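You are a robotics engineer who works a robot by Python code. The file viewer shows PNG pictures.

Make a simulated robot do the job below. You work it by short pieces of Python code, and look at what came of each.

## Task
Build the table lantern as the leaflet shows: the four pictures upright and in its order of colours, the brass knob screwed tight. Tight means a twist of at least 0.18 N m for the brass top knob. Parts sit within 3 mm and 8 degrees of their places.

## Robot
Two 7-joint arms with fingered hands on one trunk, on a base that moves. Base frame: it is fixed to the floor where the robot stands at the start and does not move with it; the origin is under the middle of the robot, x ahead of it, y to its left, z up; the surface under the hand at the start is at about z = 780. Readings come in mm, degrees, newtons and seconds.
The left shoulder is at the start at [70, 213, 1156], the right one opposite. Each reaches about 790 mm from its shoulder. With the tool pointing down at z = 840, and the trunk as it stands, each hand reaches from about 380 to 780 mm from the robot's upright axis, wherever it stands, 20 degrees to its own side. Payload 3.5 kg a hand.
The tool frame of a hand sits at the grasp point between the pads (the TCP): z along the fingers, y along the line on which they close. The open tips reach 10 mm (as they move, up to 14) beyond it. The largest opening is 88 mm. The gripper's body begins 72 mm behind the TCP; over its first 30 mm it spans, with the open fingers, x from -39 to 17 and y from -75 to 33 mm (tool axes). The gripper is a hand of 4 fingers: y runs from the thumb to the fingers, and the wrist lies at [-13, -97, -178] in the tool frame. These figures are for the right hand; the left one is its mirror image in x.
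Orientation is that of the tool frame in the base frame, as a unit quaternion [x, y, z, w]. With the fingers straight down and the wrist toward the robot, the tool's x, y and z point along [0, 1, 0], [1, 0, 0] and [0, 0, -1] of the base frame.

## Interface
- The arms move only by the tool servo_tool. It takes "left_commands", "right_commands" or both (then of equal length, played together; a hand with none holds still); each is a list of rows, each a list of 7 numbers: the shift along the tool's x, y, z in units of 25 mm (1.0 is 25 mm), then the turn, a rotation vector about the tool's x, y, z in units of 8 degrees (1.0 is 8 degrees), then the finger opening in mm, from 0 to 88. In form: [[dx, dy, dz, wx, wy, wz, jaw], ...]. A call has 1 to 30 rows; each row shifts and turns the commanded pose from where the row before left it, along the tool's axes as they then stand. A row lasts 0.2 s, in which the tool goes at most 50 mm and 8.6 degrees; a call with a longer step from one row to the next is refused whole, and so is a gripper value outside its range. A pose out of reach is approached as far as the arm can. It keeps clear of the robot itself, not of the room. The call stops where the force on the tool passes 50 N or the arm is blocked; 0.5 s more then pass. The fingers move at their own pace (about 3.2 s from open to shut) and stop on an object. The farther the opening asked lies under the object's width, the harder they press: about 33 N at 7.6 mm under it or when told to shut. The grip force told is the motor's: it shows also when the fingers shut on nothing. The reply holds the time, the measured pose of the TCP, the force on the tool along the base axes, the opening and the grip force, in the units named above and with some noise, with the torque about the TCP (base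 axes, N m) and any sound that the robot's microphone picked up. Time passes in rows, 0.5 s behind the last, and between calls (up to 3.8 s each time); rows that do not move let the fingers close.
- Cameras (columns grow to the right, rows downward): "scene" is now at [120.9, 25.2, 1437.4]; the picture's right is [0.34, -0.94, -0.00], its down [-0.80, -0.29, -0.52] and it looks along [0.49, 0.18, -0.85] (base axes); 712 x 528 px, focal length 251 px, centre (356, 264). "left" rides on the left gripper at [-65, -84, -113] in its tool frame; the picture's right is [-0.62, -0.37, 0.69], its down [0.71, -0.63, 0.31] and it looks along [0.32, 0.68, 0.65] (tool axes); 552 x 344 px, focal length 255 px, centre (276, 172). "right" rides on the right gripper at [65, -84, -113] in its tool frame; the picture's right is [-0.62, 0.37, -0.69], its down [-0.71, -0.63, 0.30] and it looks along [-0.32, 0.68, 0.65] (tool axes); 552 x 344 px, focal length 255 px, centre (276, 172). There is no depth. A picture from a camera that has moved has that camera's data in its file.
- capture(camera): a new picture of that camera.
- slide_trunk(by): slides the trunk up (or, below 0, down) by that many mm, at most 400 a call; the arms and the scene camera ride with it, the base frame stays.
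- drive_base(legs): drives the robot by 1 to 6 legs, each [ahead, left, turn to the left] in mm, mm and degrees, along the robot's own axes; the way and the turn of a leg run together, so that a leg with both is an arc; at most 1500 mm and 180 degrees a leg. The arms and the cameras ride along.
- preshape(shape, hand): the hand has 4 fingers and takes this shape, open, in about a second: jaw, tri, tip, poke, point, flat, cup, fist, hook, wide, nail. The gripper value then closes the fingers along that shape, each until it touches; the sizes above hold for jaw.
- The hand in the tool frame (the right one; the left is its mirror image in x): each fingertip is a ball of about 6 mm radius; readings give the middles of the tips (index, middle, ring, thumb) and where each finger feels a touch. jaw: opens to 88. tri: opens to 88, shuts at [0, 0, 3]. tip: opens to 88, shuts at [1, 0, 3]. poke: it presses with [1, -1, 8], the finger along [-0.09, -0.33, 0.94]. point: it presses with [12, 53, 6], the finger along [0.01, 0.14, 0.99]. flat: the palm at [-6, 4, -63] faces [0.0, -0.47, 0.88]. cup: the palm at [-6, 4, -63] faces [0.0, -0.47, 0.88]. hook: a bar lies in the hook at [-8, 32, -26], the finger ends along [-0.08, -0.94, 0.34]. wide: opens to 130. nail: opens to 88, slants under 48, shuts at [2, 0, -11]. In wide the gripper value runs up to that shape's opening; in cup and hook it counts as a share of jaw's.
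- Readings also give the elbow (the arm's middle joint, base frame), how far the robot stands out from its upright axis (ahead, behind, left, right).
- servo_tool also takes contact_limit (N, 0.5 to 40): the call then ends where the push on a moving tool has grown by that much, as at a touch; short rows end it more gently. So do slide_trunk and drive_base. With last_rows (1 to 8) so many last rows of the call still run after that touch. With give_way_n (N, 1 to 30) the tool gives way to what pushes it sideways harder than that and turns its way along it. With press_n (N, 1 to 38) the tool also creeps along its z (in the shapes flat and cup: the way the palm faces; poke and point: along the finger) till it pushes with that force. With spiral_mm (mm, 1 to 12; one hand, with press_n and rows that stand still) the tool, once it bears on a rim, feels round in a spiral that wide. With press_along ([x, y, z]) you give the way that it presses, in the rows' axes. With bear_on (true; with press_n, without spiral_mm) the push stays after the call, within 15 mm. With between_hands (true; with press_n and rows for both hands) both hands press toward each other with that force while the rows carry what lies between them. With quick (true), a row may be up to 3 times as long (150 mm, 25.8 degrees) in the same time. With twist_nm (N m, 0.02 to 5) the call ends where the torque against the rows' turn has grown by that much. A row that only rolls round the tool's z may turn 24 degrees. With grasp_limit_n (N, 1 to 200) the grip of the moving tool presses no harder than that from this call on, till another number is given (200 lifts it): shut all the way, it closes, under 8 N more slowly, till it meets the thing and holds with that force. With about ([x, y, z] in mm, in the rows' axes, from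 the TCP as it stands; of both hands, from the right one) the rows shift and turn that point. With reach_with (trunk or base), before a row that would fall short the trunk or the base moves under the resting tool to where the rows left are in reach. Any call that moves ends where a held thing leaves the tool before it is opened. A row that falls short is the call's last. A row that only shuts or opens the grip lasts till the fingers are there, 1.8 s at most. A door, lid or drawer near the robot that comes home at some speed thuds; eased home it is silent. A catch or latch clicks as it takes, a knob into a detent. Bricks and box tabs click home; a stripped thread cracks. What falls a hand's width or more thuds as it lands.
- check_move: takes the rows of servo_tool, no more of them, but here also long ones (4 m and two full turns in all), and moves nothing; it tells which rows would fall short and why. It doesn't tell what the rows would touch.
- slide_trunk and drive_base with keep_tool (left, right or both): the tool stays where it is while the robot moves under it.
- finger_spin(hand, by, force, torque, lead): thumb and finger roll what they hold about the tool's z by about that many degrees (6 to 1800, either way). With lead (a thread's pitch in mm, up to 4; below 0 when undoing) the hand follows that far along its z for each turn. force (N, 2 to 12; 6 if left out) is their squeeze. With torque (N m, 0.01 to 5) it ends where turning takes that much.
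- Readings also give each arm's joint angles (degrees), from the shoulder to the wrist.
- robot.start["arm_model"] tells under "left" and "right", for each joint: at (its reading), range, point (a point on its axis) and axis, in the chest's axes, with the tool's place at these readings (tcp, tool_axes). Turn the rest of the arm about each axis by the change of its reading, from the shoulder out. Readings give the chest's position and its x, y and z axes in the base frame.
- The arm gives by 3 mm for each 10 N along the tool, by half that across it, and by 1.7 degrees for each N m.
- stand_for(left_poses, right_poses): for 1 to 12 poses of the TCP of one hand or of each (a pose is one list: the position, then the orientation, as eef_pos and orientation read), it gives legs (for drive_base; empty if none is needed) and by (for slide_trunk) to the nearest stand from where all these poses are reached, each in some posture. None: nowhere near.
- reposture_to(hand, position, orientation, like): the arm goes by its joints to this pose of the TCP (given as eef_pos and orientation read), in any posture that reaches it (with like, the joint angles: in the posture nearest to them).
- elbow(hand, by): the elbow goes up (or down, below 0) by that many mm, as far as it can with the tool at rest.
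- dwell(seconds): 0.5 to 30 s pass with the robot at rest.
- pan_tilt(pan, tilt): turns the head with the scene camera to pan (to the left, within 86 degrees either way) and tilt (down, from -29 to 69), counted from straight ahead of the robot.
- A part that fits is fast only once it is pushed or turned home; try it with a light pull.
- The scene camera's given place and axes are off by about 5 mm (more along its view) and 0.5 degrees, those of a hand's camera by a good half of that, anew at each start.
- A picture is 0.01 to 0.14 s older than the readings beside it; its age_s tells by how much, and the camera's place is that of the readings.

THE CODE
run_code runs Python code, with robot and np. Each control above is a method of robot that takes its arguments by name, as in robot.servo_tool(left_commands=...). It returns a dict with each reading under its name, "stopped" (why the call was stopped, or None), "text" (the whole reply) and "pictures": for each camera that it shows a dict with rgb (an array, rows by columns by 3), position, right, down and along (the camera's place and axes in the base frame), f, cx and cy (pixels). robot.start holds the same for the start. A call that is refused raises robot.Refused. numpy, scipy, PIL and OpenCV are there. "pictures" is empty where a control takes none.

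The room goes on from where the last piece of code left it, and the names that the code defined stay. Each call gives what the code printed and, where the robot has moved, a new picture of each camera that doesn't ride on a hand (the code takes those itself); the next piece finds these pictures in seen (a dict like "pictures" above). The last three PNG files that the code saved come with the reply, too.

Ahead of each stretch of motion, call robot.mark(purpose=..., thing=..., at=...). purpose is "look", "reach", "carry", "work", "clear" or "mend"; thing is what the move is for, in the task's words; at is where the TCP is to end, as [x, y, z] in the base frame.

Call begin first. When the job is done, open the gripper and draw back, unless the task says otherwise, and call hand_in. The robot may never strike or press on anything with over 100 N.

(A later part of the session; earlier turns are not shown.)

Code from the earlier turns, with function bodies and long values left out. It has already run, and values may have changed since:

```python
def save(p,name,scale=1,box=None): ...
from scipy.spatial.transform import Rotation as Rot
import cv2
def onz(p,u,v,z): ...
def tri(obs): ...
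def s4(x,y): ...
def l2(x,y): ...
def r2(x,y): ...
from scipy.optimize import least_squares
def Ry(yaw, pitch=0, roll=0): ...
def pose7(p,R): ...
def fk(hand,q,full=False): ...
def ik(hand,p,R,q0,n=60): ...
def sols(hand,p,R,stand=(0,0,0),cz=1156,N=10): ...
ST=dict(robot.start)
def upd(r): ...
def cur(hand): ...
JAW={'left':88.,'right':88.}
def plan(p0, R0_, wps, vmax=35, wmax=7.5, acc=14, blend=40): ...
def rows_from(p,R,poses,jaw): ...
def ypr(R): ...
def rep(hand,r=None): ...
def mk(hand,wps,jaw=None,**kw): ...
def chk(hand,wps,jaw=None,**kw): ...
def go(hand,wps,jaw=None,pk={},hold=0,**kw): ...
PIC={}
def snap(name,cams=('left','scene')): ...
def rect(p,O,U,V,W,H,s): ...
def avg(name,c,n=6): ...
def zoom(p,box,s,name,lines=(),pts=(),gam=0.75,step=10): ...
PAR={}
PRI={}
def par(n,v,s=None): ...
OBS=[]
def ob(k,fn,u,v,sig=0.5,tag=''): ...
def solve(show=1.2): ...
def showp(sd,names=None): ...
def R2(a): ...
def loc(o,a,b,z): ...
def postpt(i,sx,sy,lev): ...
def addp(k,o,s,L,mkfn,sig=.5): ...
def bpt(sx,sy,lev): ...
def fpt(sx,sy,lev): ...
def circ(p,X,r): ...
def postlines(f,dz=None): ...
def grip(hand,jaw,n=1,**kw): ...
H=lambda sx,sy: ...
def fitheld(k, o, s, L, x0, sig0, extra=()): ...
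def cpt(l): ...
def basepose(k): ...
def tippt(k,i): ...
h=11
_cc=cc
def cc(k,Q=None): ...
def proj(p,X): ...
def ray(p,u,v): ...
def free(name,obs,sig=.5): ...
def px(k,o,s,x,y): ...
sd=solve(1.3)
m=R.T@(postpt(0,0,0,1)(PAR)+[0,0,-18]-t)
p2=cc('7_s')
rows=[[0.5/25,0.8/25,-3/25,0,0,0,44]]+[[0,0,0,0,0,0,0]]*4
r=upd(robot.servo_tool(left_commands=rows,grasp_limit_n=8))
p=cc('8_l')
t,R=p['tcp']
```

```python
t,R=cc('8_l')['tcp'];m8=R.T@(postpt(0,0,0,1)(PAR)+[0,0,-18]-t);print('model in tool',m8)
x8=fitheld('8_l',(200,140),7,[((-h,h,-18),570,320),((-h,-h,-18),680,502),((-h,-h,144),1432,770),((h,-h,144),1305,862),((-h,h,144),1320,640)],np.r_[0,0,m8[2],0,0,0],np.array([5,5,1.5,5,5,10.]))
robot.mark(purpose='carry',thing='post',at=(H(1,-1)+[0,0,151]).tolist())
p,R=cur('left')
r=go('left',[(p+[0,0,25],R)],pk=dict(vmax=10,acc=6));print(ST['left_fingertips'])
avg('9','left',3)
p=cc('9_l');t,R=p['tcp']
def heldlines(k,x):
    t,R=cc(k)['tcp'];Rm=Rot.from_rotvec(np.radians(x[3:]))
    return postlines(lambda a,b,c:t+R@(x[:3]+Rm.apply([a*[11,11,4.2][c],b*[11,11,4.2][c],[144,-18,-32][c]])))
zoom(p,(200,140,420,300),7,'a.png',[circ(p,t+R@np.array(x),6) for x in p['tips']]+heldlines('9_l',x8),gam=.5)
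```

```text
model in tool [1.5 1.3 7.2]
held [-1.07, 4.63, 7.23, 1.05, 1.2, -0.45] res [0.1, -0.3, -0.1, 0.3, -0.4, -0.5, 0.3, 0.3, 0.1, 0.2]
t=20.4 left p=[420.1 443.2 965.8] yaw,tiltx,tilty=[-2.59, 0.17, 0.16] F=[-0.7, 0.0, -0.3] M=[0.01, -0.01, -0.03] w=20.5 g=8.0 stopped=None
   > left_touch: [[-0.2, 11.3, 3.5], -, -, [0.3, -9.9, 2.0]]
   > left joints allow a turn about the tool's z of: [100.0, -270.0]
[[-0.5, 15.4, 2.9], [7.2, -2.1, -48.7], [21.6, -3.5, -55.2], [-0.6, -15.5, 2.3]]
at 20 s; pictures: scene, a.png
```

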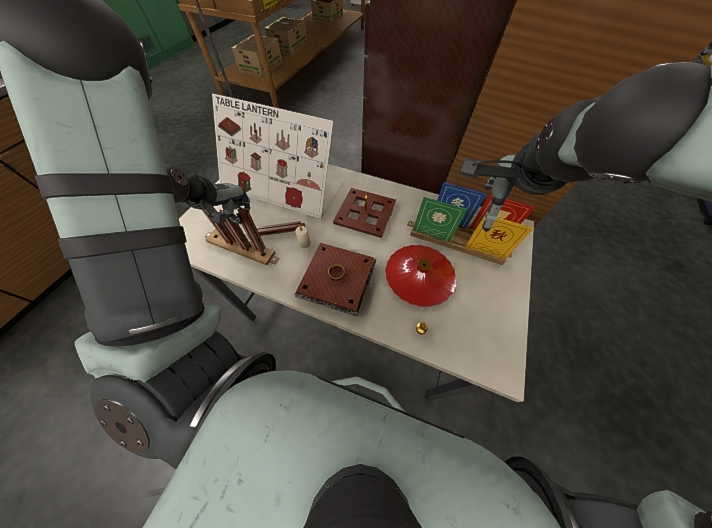

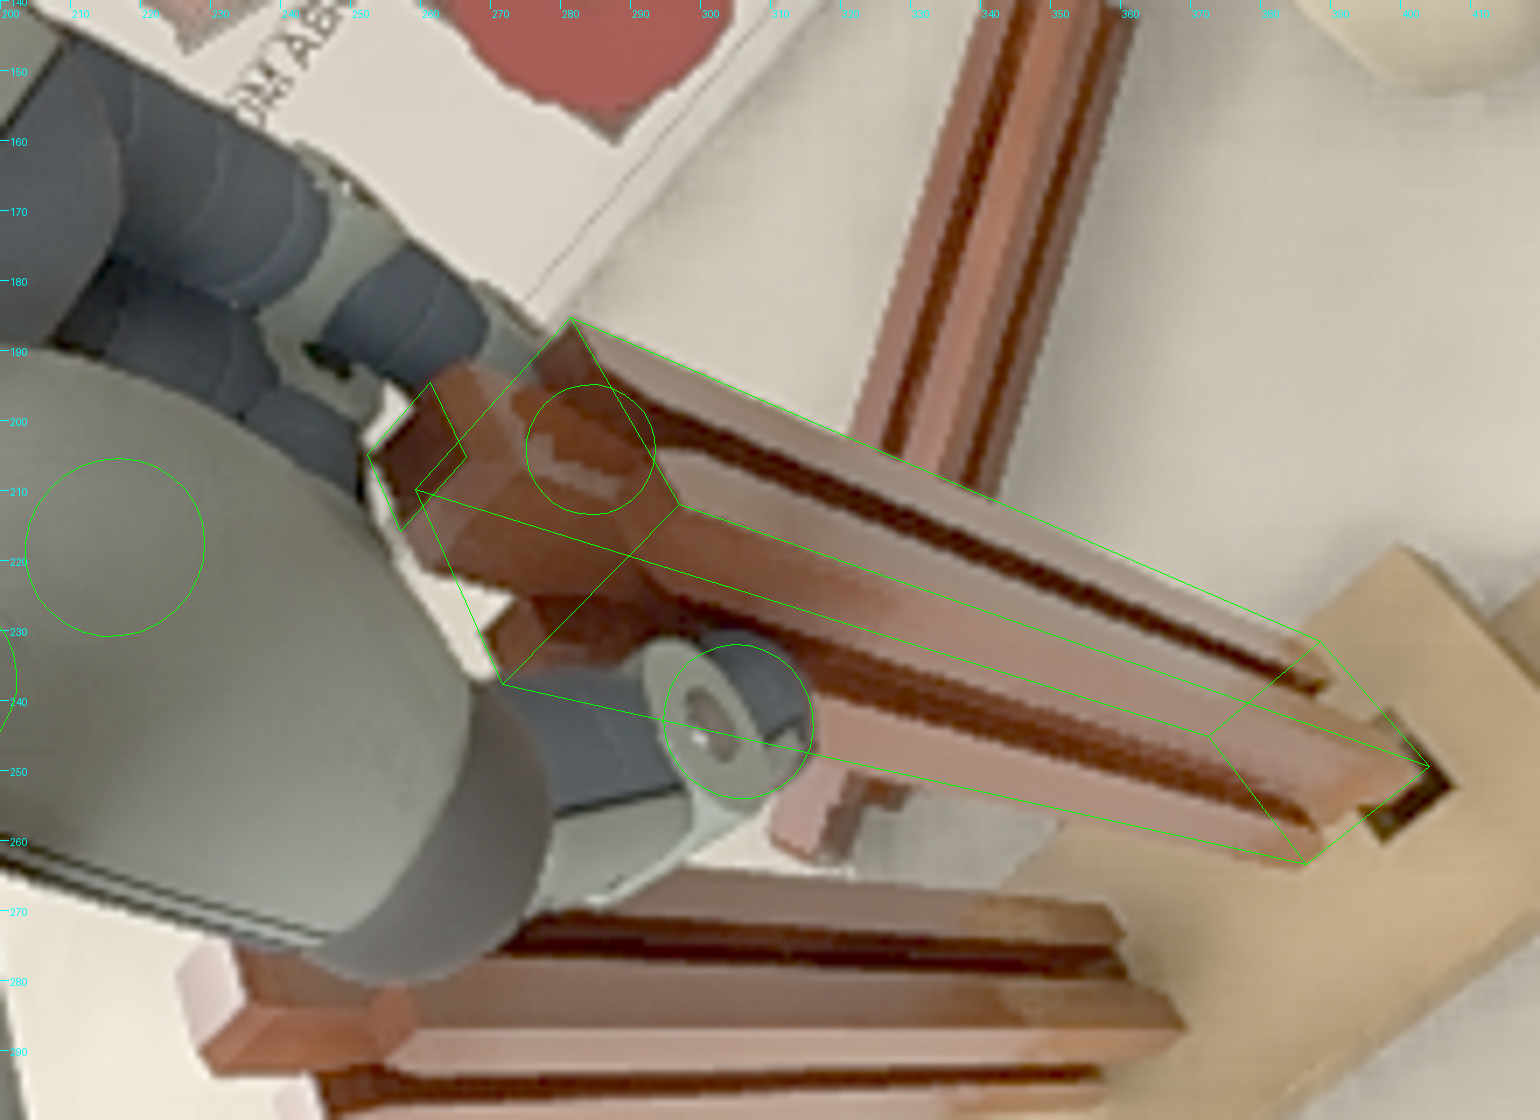

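```python
def RV(x): return Rot.from_rotvec(np.radians(x)).as_matrix()
def tool_for(x,m,X,Robj):
    # tool pose that brings model point m of a thing held at x to X, the thing having orientation Robj
    R=Robj@RV(x[3:]).T;return np.array(X)-R@(x[:3]+RV(x[3:])@np.array(m,float)),R
p,R=cur('left');yb=PAR['base'][2]
T,RT=tool_for(x8,[0,0,144],H(1,-1)+[0,0,32],Ry(yb-90))
wps=[(p+[5,-25,42],Ry(-10)),(T+[-8,35,18],Ry(-80)),(T,RT)]
chk('left',wps,vmax=28,acc=6)
r=go('left',wps,pk=dict(vmax=28,acc=6),hold=1);print(ST['left_fingertips'],ST['left_joint angles'])
avg('10','left',3);avg('10','scene',3)
def baselines():
    L=[[bpt(a,b,1)(PAR) for a,b in [(1,1),(1,-1),(-1,-1),(-1,1),(1,1)]]];d=PAR['dims'][0]
    for sx in (1,-1):
        for sy in (1,-1): L.append([loc(PAR['base'],sx*d+6.3*a,sy*d+6.3*b,PAR['base'][3]) for a,b in [(1,1),(1,-1),(-1,-1),(-1,1),(1,1)]])
    return L
zoom(cc('10_l'),(0,0,552,344),3,'a.png',baselines()+heldlines('10_l',x8),gam=.6,step=20)
zoom(cc('10_s'),(270,170,430,330),8,'b.png',baselines()+heldlines('10_l',x8),gam=.6)
```

```text
17 every row is in reach
left fingertips at the last pose, as now bent (base frame): [[498.0, 123.0, 991.0], [505.0, 141.0, 1042.0], [519.0, 143.0, 1048.0], [497.0, 153.0, 991.0]]
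t=24.8 left p=[498.9 137.5 992.4] yaw,tiltx,tilty=[-88.27, -1.13, -0.93] F=[0.2, -0.1, -0.7] M=[-0.01, -0.02, -0.02] w=20.2 g=7.5 stopped=None
   > left_touch: [[0.0, 12.0, 2.9], -, -, [0.0, -10.3, 2.3]]
   > left joints allow a turn about the tool's z of: [40.0, -50.0]
[[-0.5, 15.4, 2.9], [7.2, -2.1, -48.7], [21.6, -3.5, -55.2], [0.4, -15.2, 1.8]] [131.7, -1.9, -21.1, 87.3, -69.5, -30.9, -55.0]
at 25 s; pictures: scene, a.png, b.png
```

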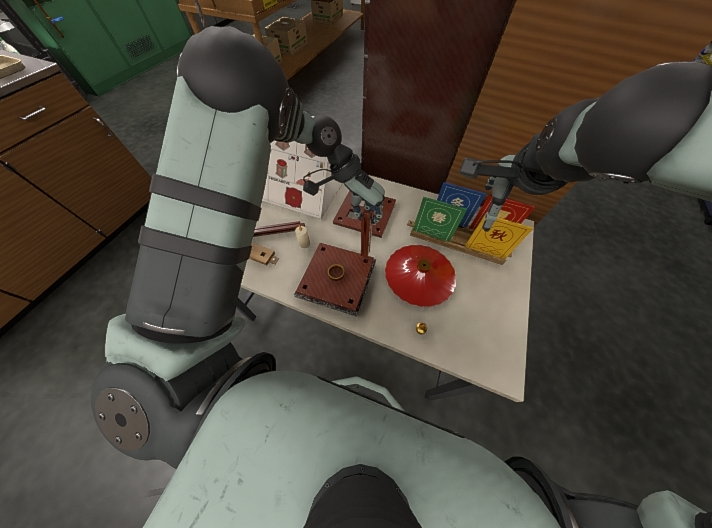

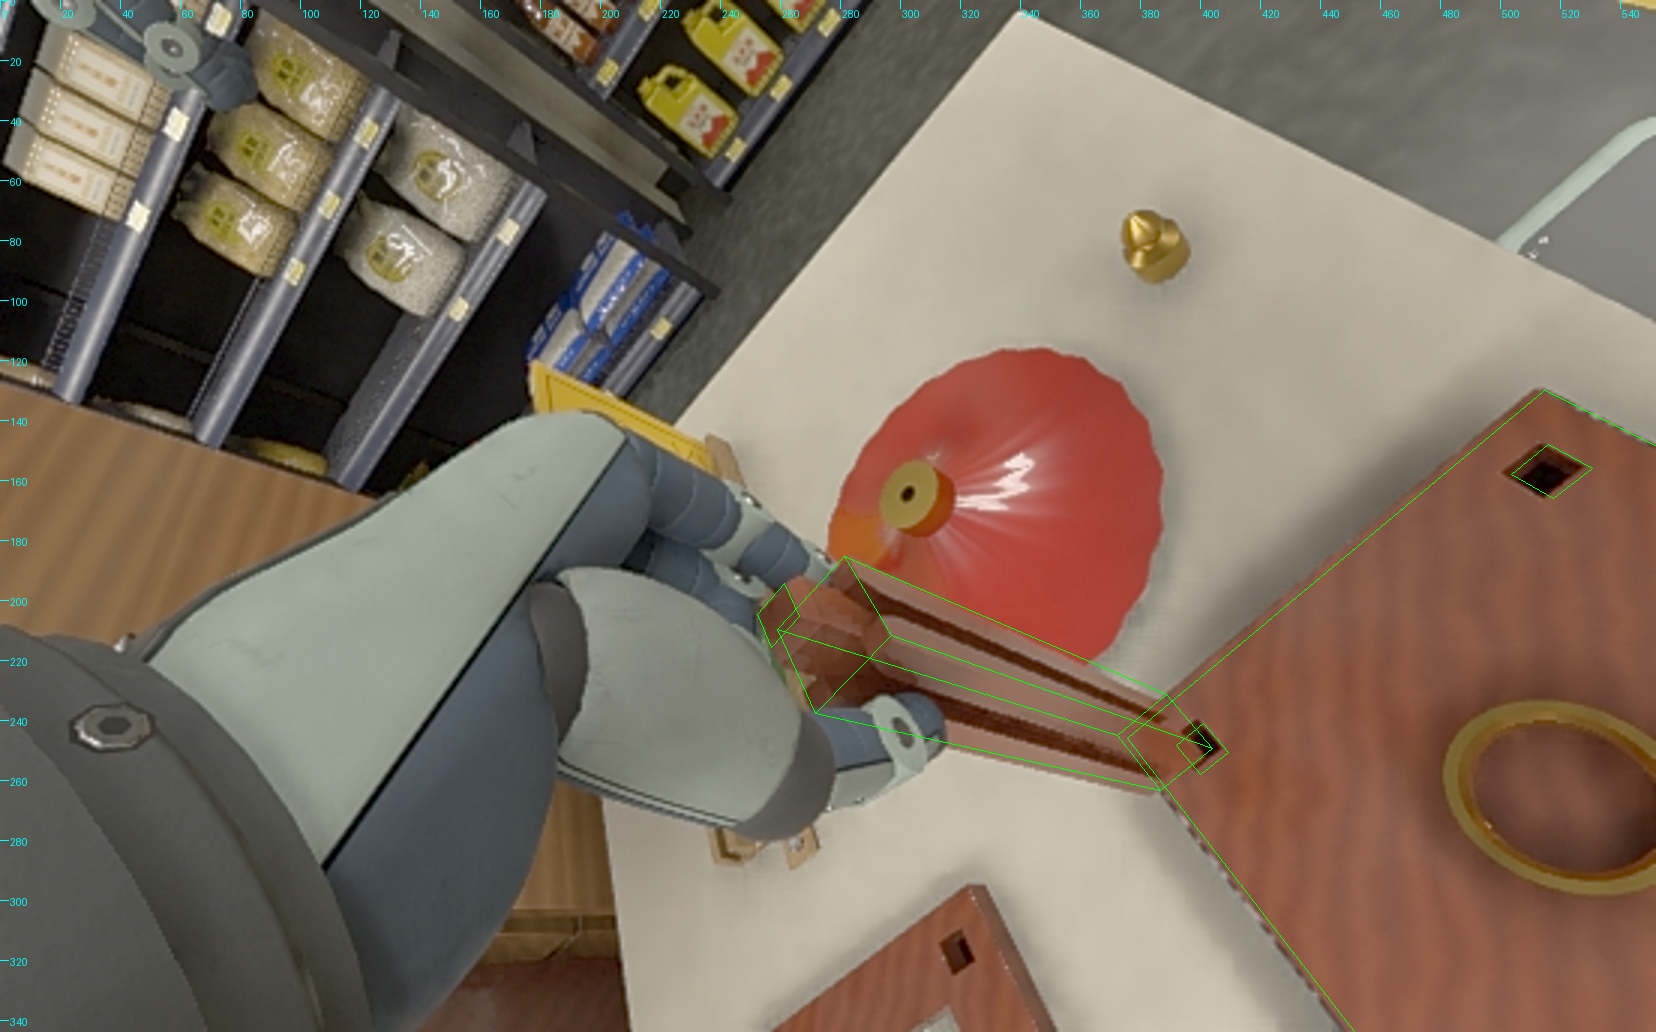

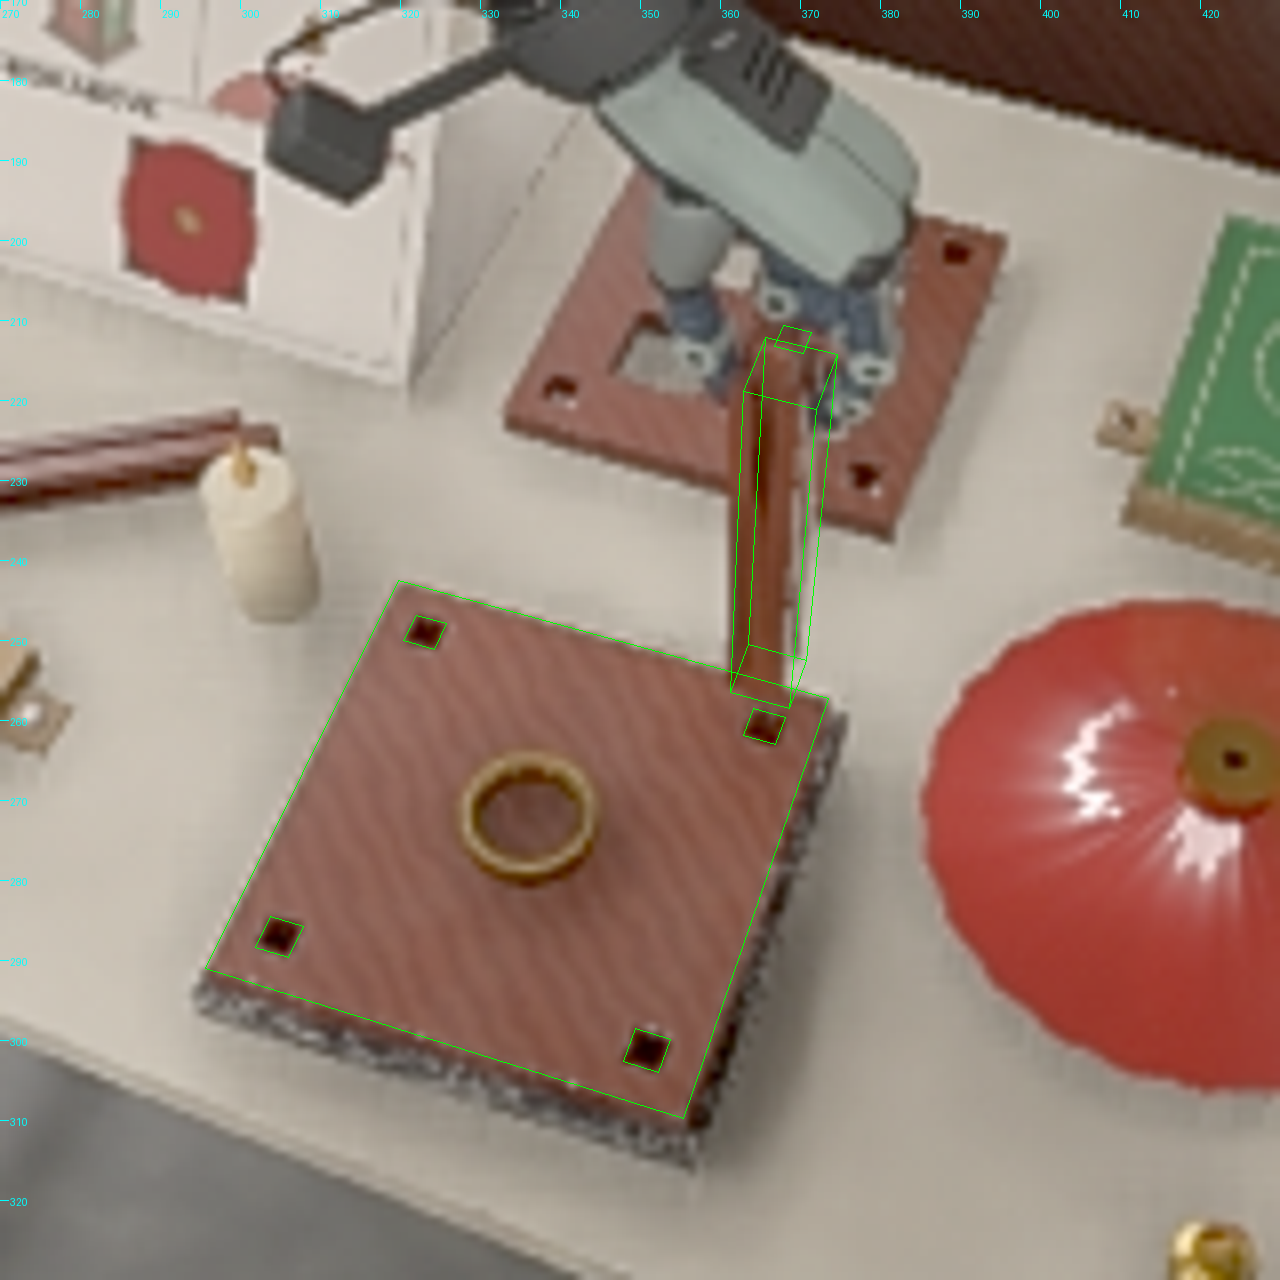

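```python
p=cc('10_l');t,R=p['tcp'];p2=cc('10_s')
zoom(p2,(345,200,390,270),18,'a.png',[circ(p2,t+R@np.array(x),6) for x in p['tips']],gam=.6,step=5)
zoom(p,(240,175,420,335),8,'b.png',gam=.6)
zoom(p,(280,55,552,185),5,'c.png',gam=.7)
print(R.T@(PIC['10_l']['position']-t))
```

```text
[ -66.9  -84.2 -114. ]
at 25 s; pictures: a.png, b.png, c.png
```

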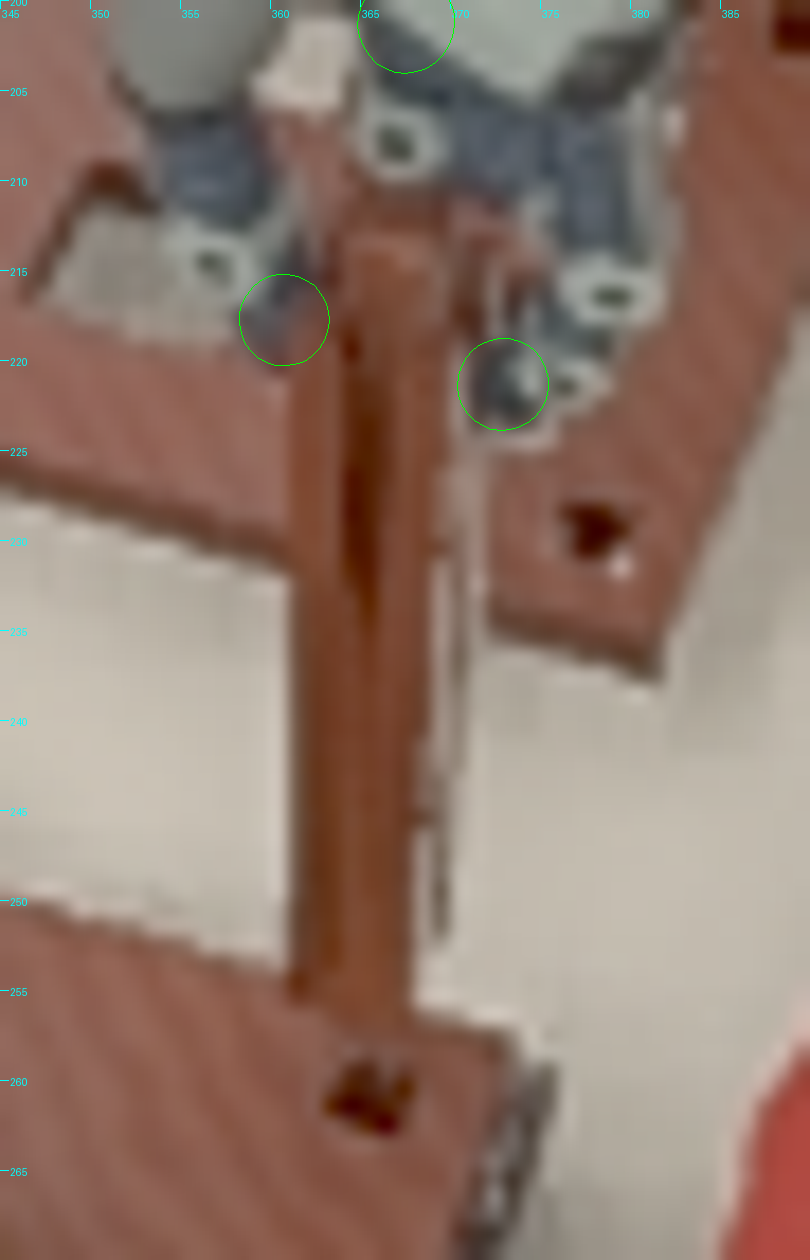

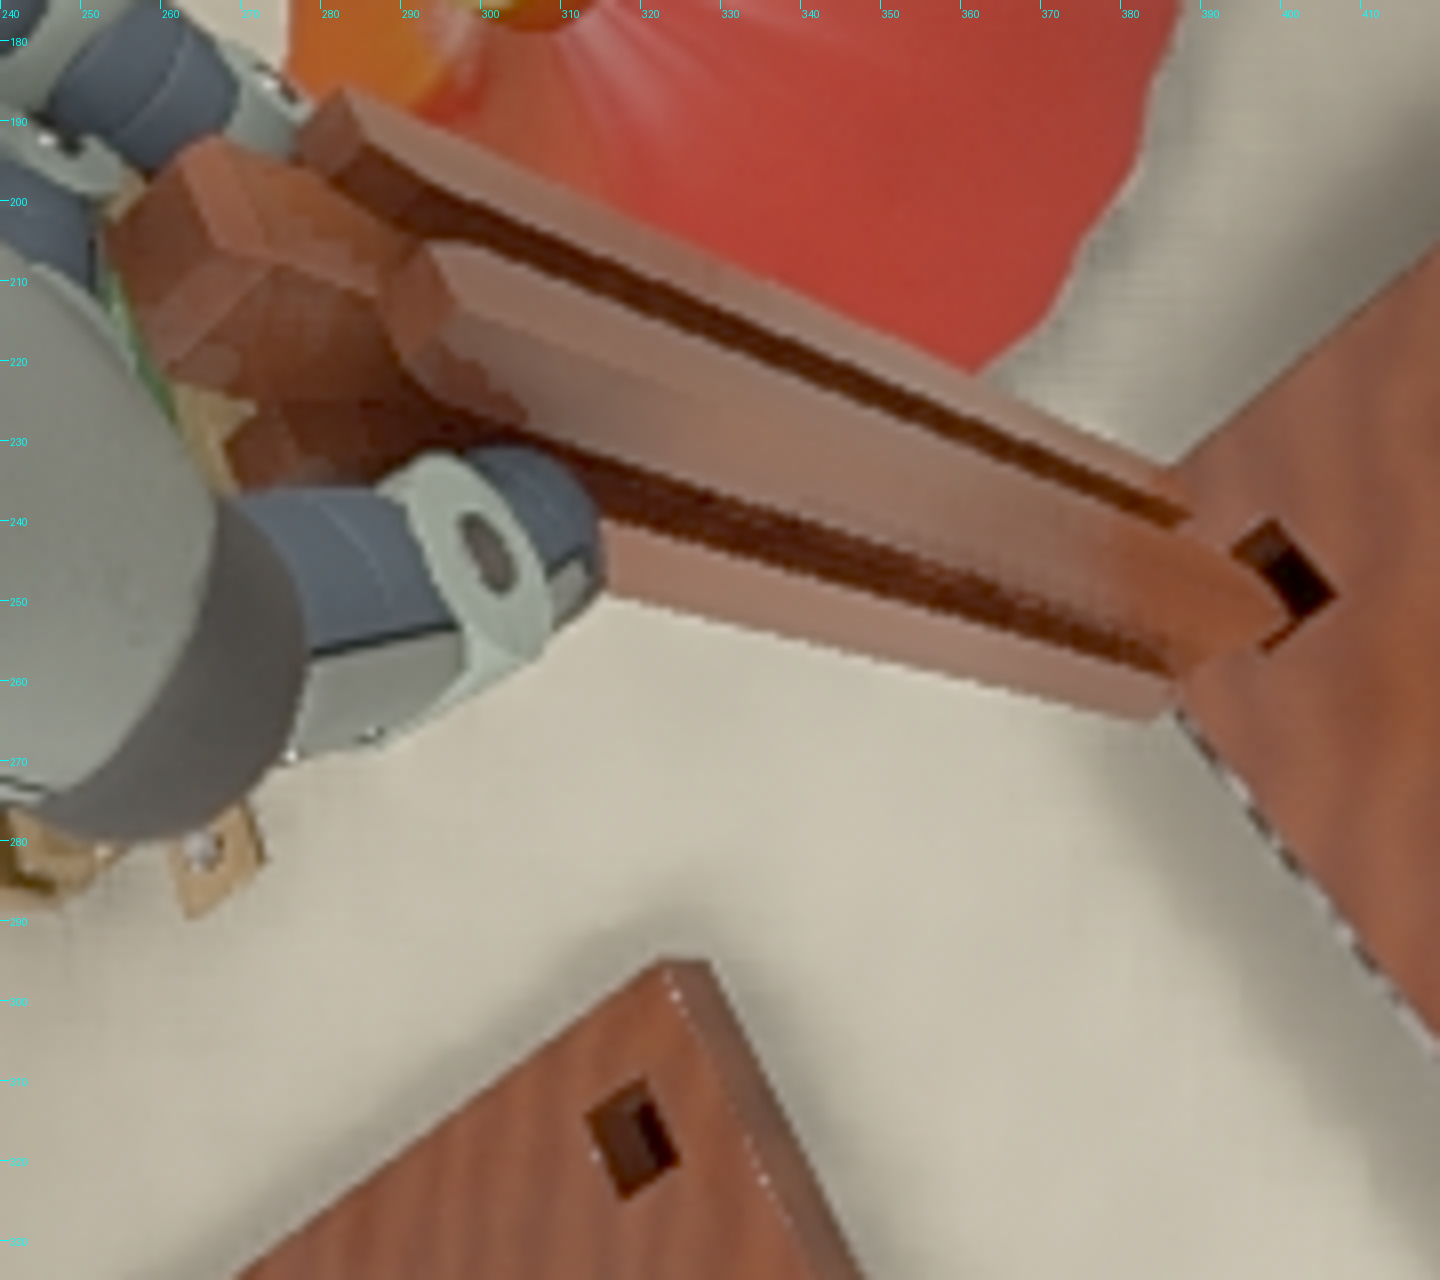

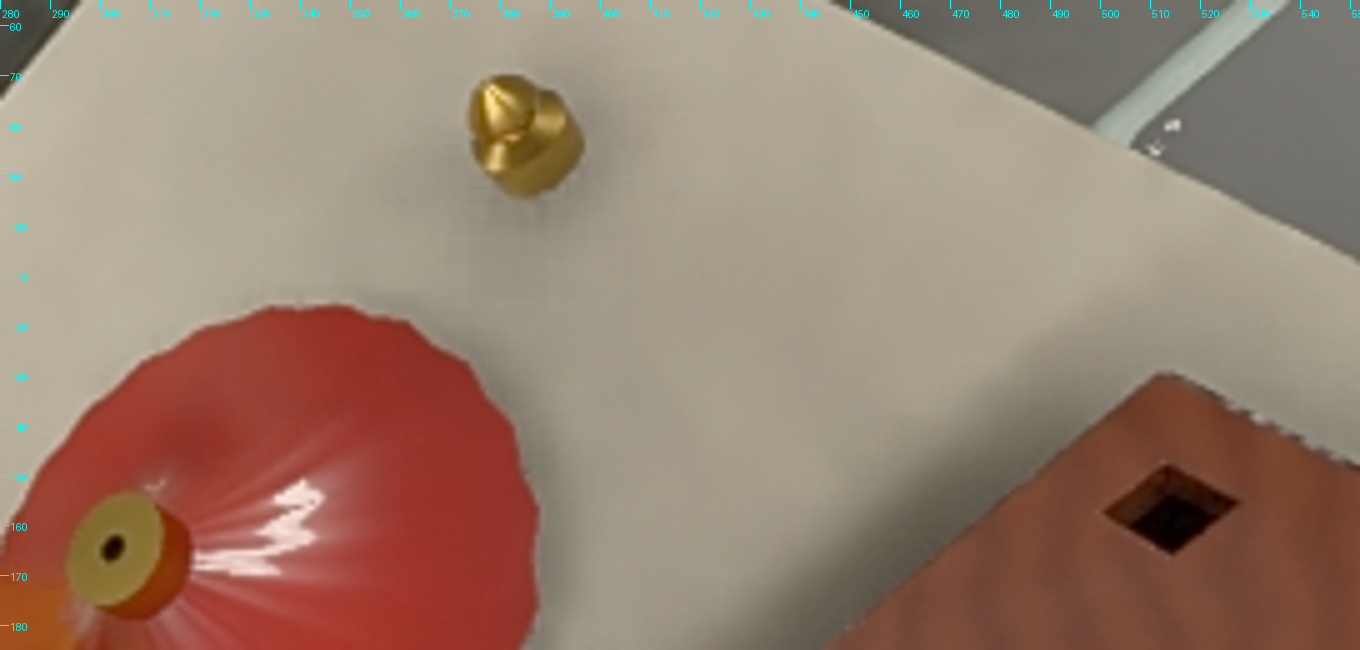

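```python
CON=[]
def solve(show=1.2):
    ns=list(PAR);sz=np.cumsum([0]+[len(PAR[n]) for n in ns])
    un=lambda x:{n:x[sz[i]:sz[i+1]] for i,n in enumerate(ns)}
    def f(x):
        Q=un(x);C={k:cc(k,Q) for k in {o[0] for o in OBS}};Q['_C']=C
        return np.concatenate([(proj(C[k],fn(Q))-uv)/s for k,fn,uv,s,_ in OBS]+[(Q[n]-PRI[n][0])/PRI[n][1] for n in ns]+[np.atleast_1d(c(Q)) for c in CON])
    r=least_squares(f,np.concatenate([PAR[n] for n in ns]),loss='soft_l1',f_scale=2,x_scale='jac',max_nfev=12,ftol=1e-4)
    PAR.update(un(r.x));sd=un(np.sqrt(np.diag(np.linalg.pinv(r.jac.T@r.jac))))
    rn=r.fun[:2*len(OBS)].reshape(-1,2)
    print('cost',round(2*r.cost,1),'n',2*len(OBS))
    for o,e in zip(OBS,rn):
        if np.linalg.norm(e)>2*show: print('  out',o[0],o[4],o[2],e*o[3])
    return sd
par('hw',[6.5])
def bhc(sx,sy,a,b): return lambda Q: loc(Q['base'],sx*Q['dims'][0]+a*Q['hw'][0],sy*Q['dims'][0]+b*Q['hw'][0],Q['base'][3])
addp('10_l',(240,175),8,[(1,-1,-1,1,1337,595),(1,-1,-1,-1,1273,517),(1,-1,1,1,1266,655)],bhc)
addp('10_l',(280,55),5,[(-1,-1,-1,-1,1168,463),(-1,-1,-1,1,1241,502),(-1,-1,1,1,1172,555),(-1,-1,1,-1,1100,513)],bhc)
addp('10_l',(280,55),5,[(-1,-1,1,1160,370)],bpt)
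addp('10_l',(240,175),8,[(-1,-1,0,632,1139),(-1,-1,2,660,959)],fpt,.4)
addp('10_s',(270,170),8,[(1,1,0,425,632),(1,-1,0,765,727),(-1,1,0,279,936),(-1,-1,0,647,1050)],bpt,.25)
free('roof',[px('10_l',(280,55),5,113,547),px('0_r',(0,0),4,453,844),px('10_s',(270,170),8,1234,759)],.4)
par('held10',x8,[20,20,20,10,10,10])
def hpt(name,k,a,b,lev):
    def fn(Q):
        W,c,zb,zs,zt=Q['post'];hh=(c if lev==2 else W)/2;x=Q[name]
        t,R=(Q['_C'][k] if '_C' in Q else cc(k,Q))['tcp']
        z=-18+[zs-zb,0,zs-zt][lev] if lev in (0,1,2) else lev
        return t+R@(x[:3]+cv2.Rodrigues(np.radians(x[3:]))[0]@[a*hh,b*hh,z])
    return fn
A=('held10','10_l')
addp('10_l',(240,175),8,[A+a for a in [(-1,1,1,345,85),(-1,-1,1,458,303),(-1,-1,0,1293,622),(1,-1,0,1146,723),(-1,1,2,178,165),(-1,-1,2,218,250),(1,-1,2,139,328),(1,1,2,101,243)]],hpt)
ob('10_s',hpt(*A,-1,-1,20),361.0,229,np.array([.3,50]),'e1');ob('10_s',hpt(*A,-1,-1,0),361.0,255.6,np.array([.3,.6]),'e2')
ob('10_s',hpt(*A,1,1,35),372.0,228,np.array([.3,50]),'e3');ob('10_s',hpt(*A,-1,1,125),368.0,254,np.array([.3,50]),'e4')
sd=solve(1.3);showp(sd,['cam_l','cam_s','int_l','int_s','rack','post','base','dims','hw','held10','tipext','roof']+[n for n in PAR if n.startswith('pic_')])
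```

```text
cost 168.7 n 356
  out 1_l postpt(0, -1, -1, 1) [422.6 206. ] [ 1.2 -0.5]
  out 3_l postpt(3, -1, -1, 1) [291.  220.6] [-1.  -1.3]
cam_l [-2.04, -3.22, -1.77, -0.22, 0.21, 0.3] +- [0.9, 0.6, 1.3, 0.1, 0.1, 0.1]
cam_s [-1.54, -0.3, -10.18, -0.38, 0.11, -0.22] +- [2.0, 2.3, 4.3, 0.2, 0.2, 0.1]
int_l [-0.39, -0.02] +- [0.3, 0.1]
int_s [-0.5, 0.0] +- [0.6, 0.1]
rack [418.94, 443.49, -2.4, 60.13] +- [0.6, 0.5, 0.1, 0.2]
post [21.82, 8.29, 793.13, 955.47, 969.47] +- [0.1, 0.2, 1.9, 1.5, 1.5]
base [425.17, 197.61, 2.04, 810.44] +- [0.6, 0.5, 0.1, 1.9]
dims [68.27, 87.75, 87.5, 70.15] +- [0.2, 0.3, 0.4, 0.9]
hw [6.55] +- [0.1]
held10 [-1.84, 2.71, 5.32, 0.76, 2.54, 1.01] +- [0.7, 0.9, 1.7, 0.2, 0.2, 0.8]
tipext [0.34] +- [1.2]
roof [526.24, -33.77, 835.17] +- [1.1, 1.2, 2.2]
pic_2_l [0.33, 0.09, -0.37, -0.01, 0.04, 0.03] +- [0.4, 0.3, 0.4, 0.1, 0.1, 0.1]
pic_1_l [0.31, 0.01, -0.11, -0.01, 0.01, 0.04] +- [0.3, 0.3, 0.4, 0.1, 0.1, 0.1]
pic_2_s [-0.05, -0.01, -0.07, -0.01, 0.0, -0.0] +- [0.5, 0.5, 0.5, 0.1, 0.1, 0.1]
pic_0_l [-0.02, 0.04, -0.0, -0.0, -0.01, 0.02] +- [0.4, 0.4, 0.4, 0.1, 0.1, 0.1]
pic_0_r [0.05, 0.03, -0.05, 0.01, 0.01, 0.0] +- [0.5, 0.5, 0.5, 0.1, 0.1, 0.1]
pic_3_l [-0.29, 0.12, 0.43, 0.01, 0.05, -0.01] +- [0.3, 0.4, 0.5, 0.1, 0.1, 0.1]
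pic_6_l [-0.38, 0.03, 0.05, -0.02, -0.12, -0.01] +- [0.4, 0.4, 0.4, 0.1, 0.1, 0.1]
pic_7_l [0.14, -0.53, 0.0, 0.06, 0.02, -0.02] +- [0.4, 0.4, 0.5, 0.1, 0.1, 0.1]
pic_10_l [0.24, 0.16, -0.2, -0.04, 0.03, -0.03] +- [0.5, 0.5, 0.5, 0.1, 0.1, 0.1]
pic_10_s [0.03, 0.01, 0.04, -0.0, -0.0, -0.0] +- [0.5, 0.5, 0.5, 0.1, 0.1, 0.1]
at 25 s; pictures: none, as the robot has not moved
```

```python
CON.append(lambda Q:(Q['held10'][1]-0.4)/0.6)
sd=solve(1.5);showp(sd,['cam_l','rack','post','base','held10'])
x=PAR['held10'].copy();yb=PAR['base'][2];LB=PAR['post'][3]-PAR['post'][2]-18
T,RT=tool_for(x,[0,0,LB],H(1,-1)+[0,0,20],Ry(yb-90));print(T,ypr(RT))
robot.mark(purpose='carry',thing='post',at=(T-[0,0,20]).tolist())
r=go('left',[(T,RT)],pk=dict(vmax=8,acc=5),hold=1)
avg('11','left',2)
t,R=cur('left');tip=t+R@(x[:3]+RV(x[3:])@[0,0,LB+14]);e=H(1,-1)-tip;print('tip err',e)
r=go('left',[(t+[e[0],e[1],-4],R),(t+[e[0],e[1],-24],R)],pk=dict(vmax=2.5,acc=2.5,blend=1),contact_limit=3)
print(ST['left_fingertips'])
avg('12','left',3);avg('12','scene',3)
zoom(cc('11_l'),(240,170,440,300),6,'a.png',baselines()+heldlines('11_l',x),gam=.6)
zoom(cc('12_l'),(240,170,440,300),6,'b.png',baselines()+heldlines('12_l',x),gam=.6)
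zoom(cc('12_s'),(335,195,400,275),14,'c.png',baselines()+heldlines('12_l',x),gam=.6)
```

```text
cost 173.4 n 356
  out 3_l postpt(3, -1, -1, 1) [291.  220.6] [-1.  -1.3]
cam_l [-2.0, -3.35, -2.61, -0.25, 0.2, 0.27] +- [0.9, 0.6, 1.2, 0.1, 0.1, 0.1]
rack [418.32, 443.23, -2.36, 60.06] +- [0.6, 0.5, 0.1, 0.2]
post [21.78, 8.24, 794.05, 956.24, 970.17] +- [0.1, 0.2, 1.8, 1.5, 1.5]
base [424.65, 197.92, 2.08, 811.83] +- [0.6, 0.5, 0.1, 1.8]
held10 [-2.79, 1.27, 3.63, 0.56, 2.68, 0.89] +- [0.6, 0.6, 1.5, 0.2, 0.2, 0.8]
[498.1 133.8 979.5] [-87.   -2.6  -0.7]
t=26.1 left p=[498.6 134.1 981.3] yaw,tiltx,tilty=[-87.11, -2.5, -0.98] F=[0.1, -0.3, 0.3] M=[-0.03, 0.03, 0.0] w=20.2 g=7.6 stopped=None
   > left_touch: [[-0.9, 11.5, 2.6], -, -, [0.0, -10.1, 2.1]]
   > left joints allow a turn about the tool's z of: [40.0, -50.0]
tip err [-1.   0.6 -7.8]
t=28.9 left p=[494.6 135.7 959.4] yaw,tiltx,tilty=[-87.0, -2.5, -0.98] F=[0.8, 0.1, -0.1] M=[-0.02, 0.03, 0.02] w=20.2 g=7.5 stopped=stopped in row 11 (left hand): the force on the tool changed by as much as was asked; the commanded pose now lies on the row's line, as far along as the tool got
   > left_touch: [[-0.2, 11.7, 2.6], -, -, [-0.1, -10.0, 2.0]]
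   > left joints allow a turn about the tool's z of: [40.0, -50.0]
   > stopped in row 11 (left hand): the force on the tool changed by as much as was asked; the commanded pose now lies on the row's line, as far along as the tool got
[[-0.5, 15.4, 2.9], [7.2, -2.1, -48.7], [21.6, -3.5, -55.2], [-0.1, -14.6, 2.3]]
at 29 s; pictures: scene, a.png, b.png, c.png
```

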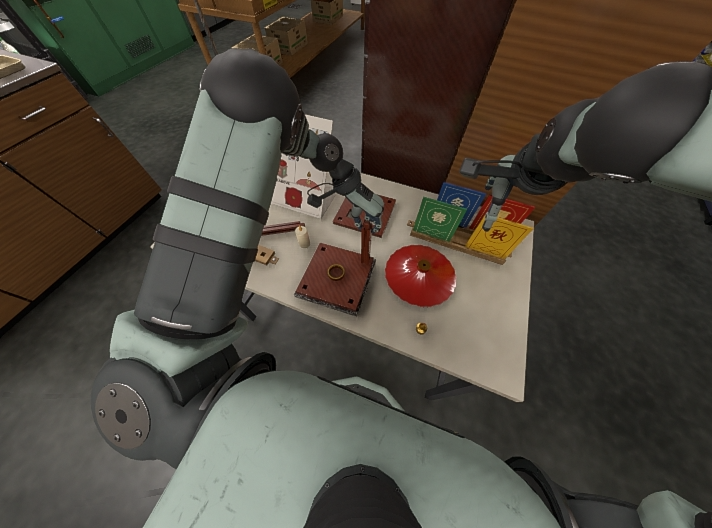

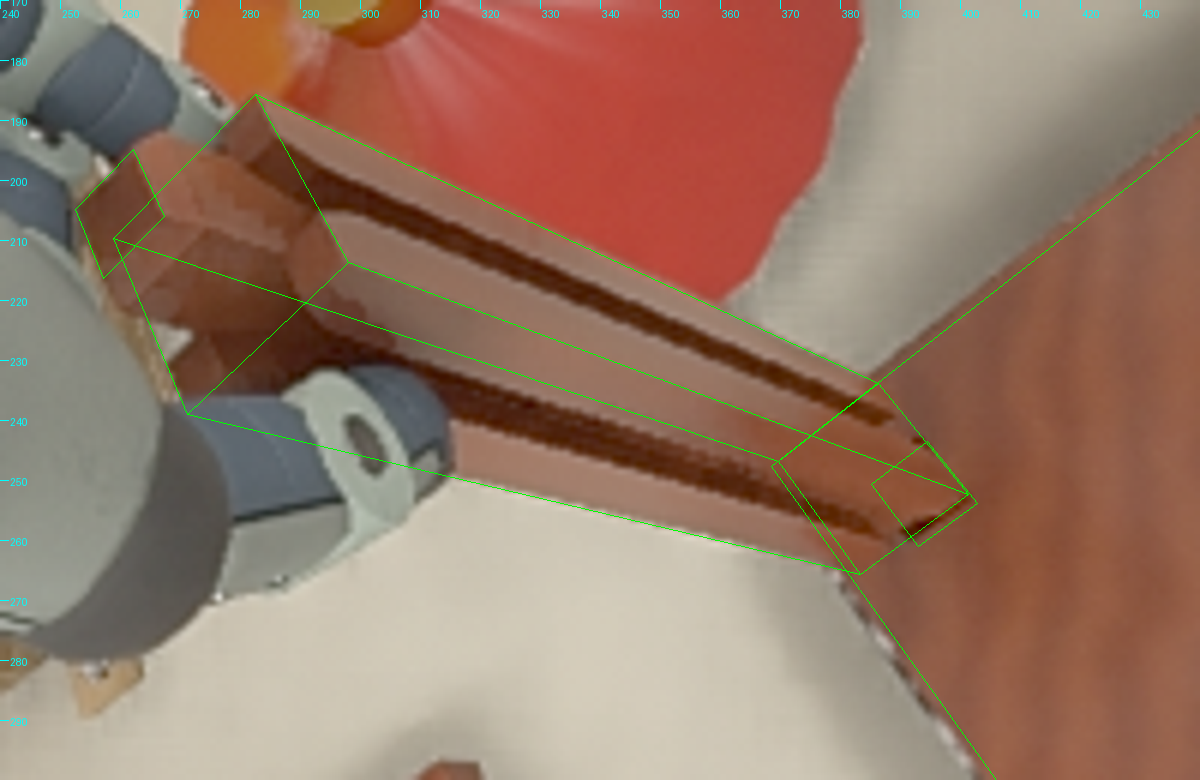

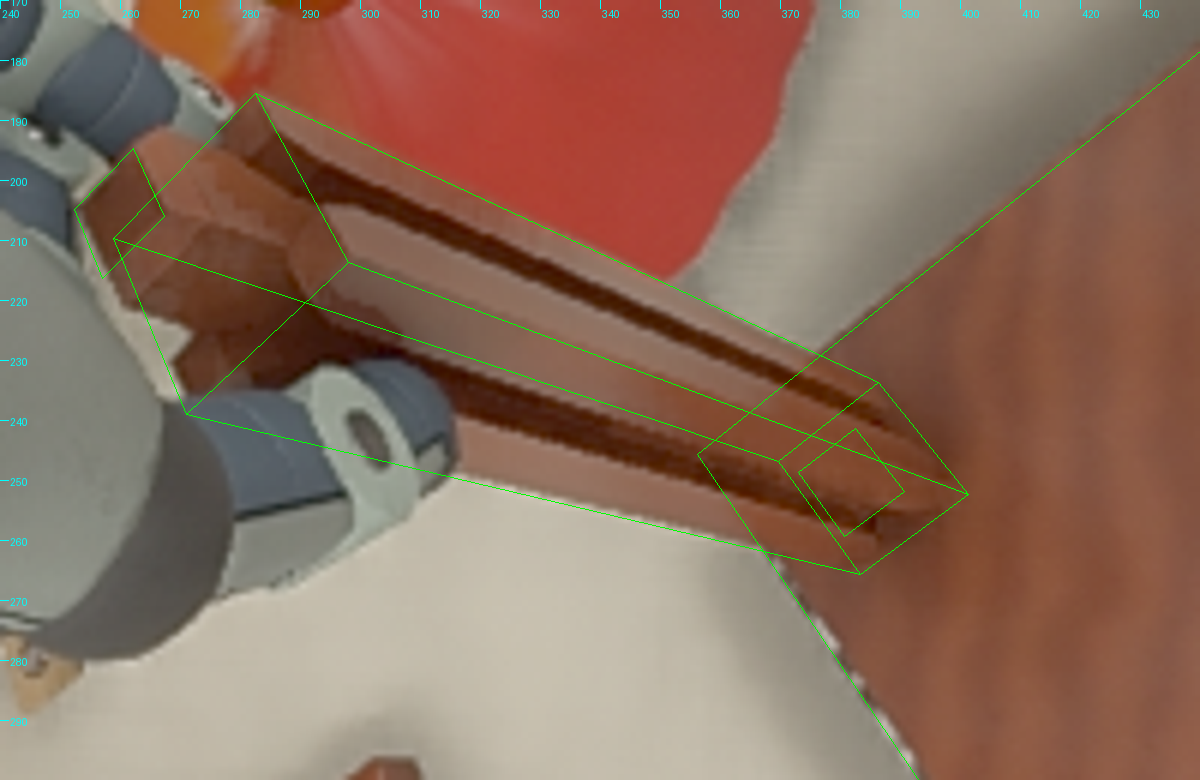

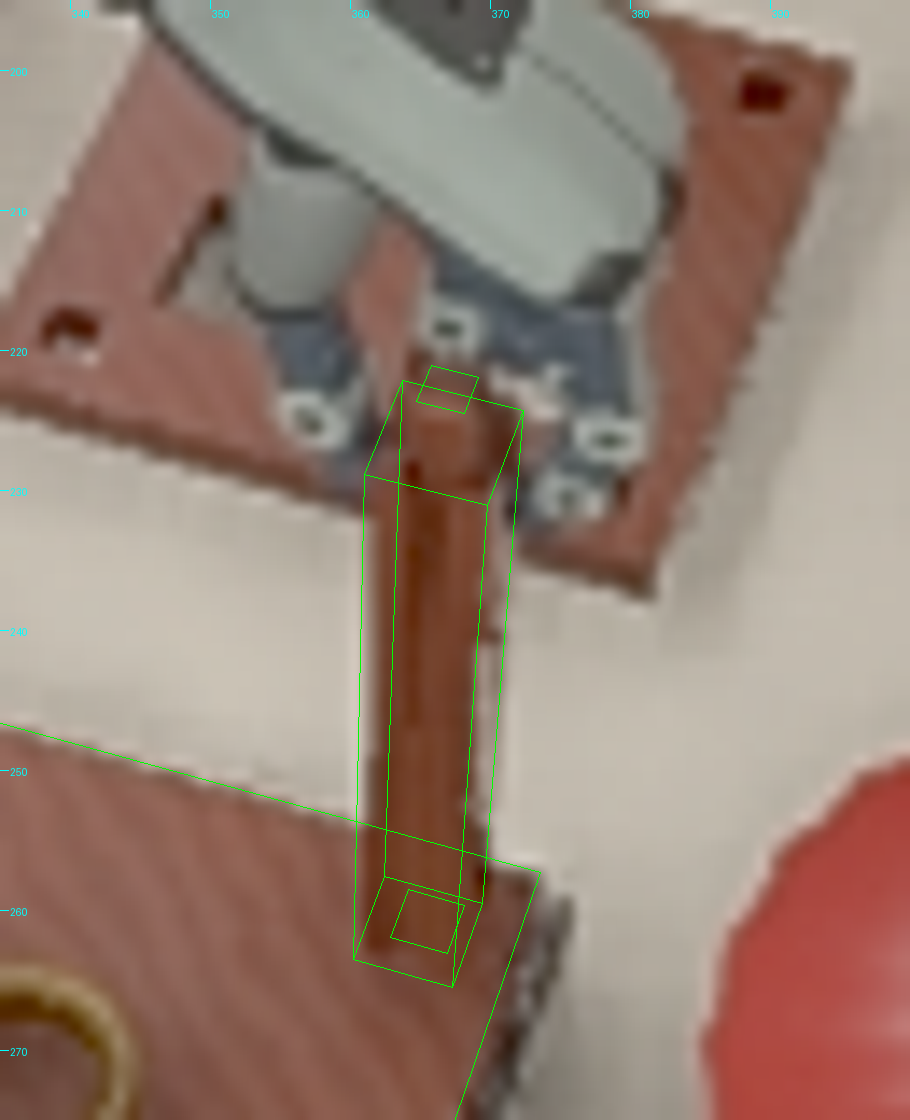

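```python
r=upd(robot.servo_tool(left_commands=[[0,0,0,0,0,0,0]]*3,press_n=6));rep('left',r)
avg('13','left',2)
t,R=cur('left')
robot.mark(purpose='clear',thing='post',at=(t+[0,0,45]).tolist())
r=grip('left',44,1)
r=go('left',[(t+[0,0,50],R)],pk=dict(vmax=20,acc=9))
avg('14','left',3);avg('14','scene',3)
def stand(sx,sy):
    d=PAR['dims'][0];W,c,zb,zs,zt=PAR['post'];z0=PAR['base'][3]
    return postlines(lambda a,b,l:loc(PAR['base'],sx*d+a*[W,W,c][l]/2,sy*d+b*[W,W,c][l]/2,z0+[0,zs-zb,zt-zb][l]))
zoom(cc('13_l'),(240,170,440,300),6,'a.png',gam=.6)
zoom(cc('14_l'),(280,120,552,344),5,'b.png',baselines()+stand(1,-1),gam=.6)
```

```text
t=29.6 left p=[495.4 134.6 958.7] yaw,tiltx,tilty=[-87.23, -2.5, -1.09] F=[1.0, -1.4, 3.9] M=[-0.02, 0.0, 0.02] w=20.6 g=8.2 stopped=None
   > left_mean force: [0.03, -0.4, 2.73]
   > left_touch: [[0.2, 12.0, 3.4], -, -, [-0.1, -10.1, 2.6]]
   > right_mean force: [-0.04, -0.23, 0.07]
   > left joints allow a turn about the tool's z of: [40.0, -50.0]
t=31.6 left p=[495.4 134.9 958.3] yaw,tiltx,tilty=[-87.11, -2.61, -0.98] F=[0.0, -0.5, 0.5] M=[-0.01, 0.02, -0.02] w=43.0 g=0.1 stopped=None
   > left_mean force: [0.14, -0.15, 0.42]
   > right_mean force: [-0.08, -0.06, 0.06]
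   > left joints allow a turn about the tool's z of: [40.0, -50.0]
   tips [[0.2, 27.1, 2.5], [6.7, -3.4, -40.1], [21.2, -5.5, -47.5], [-0.8, -27.5, 2.4]]
t=33.1 left p=[ 495.5  135.4 1007.3] yaw,tiltx,tilty=[-87.11, -2.61, -0.98] F=[-0.2, 0.1, 0.3] M=[-0.02, 0.03, 0.01] w=43.2 g=0.0 stopped=None
   > left joints allow a turn about the tool's z of: [40.0, -50.0]
at 33 s; pictures: scene, a.png, b.png
```

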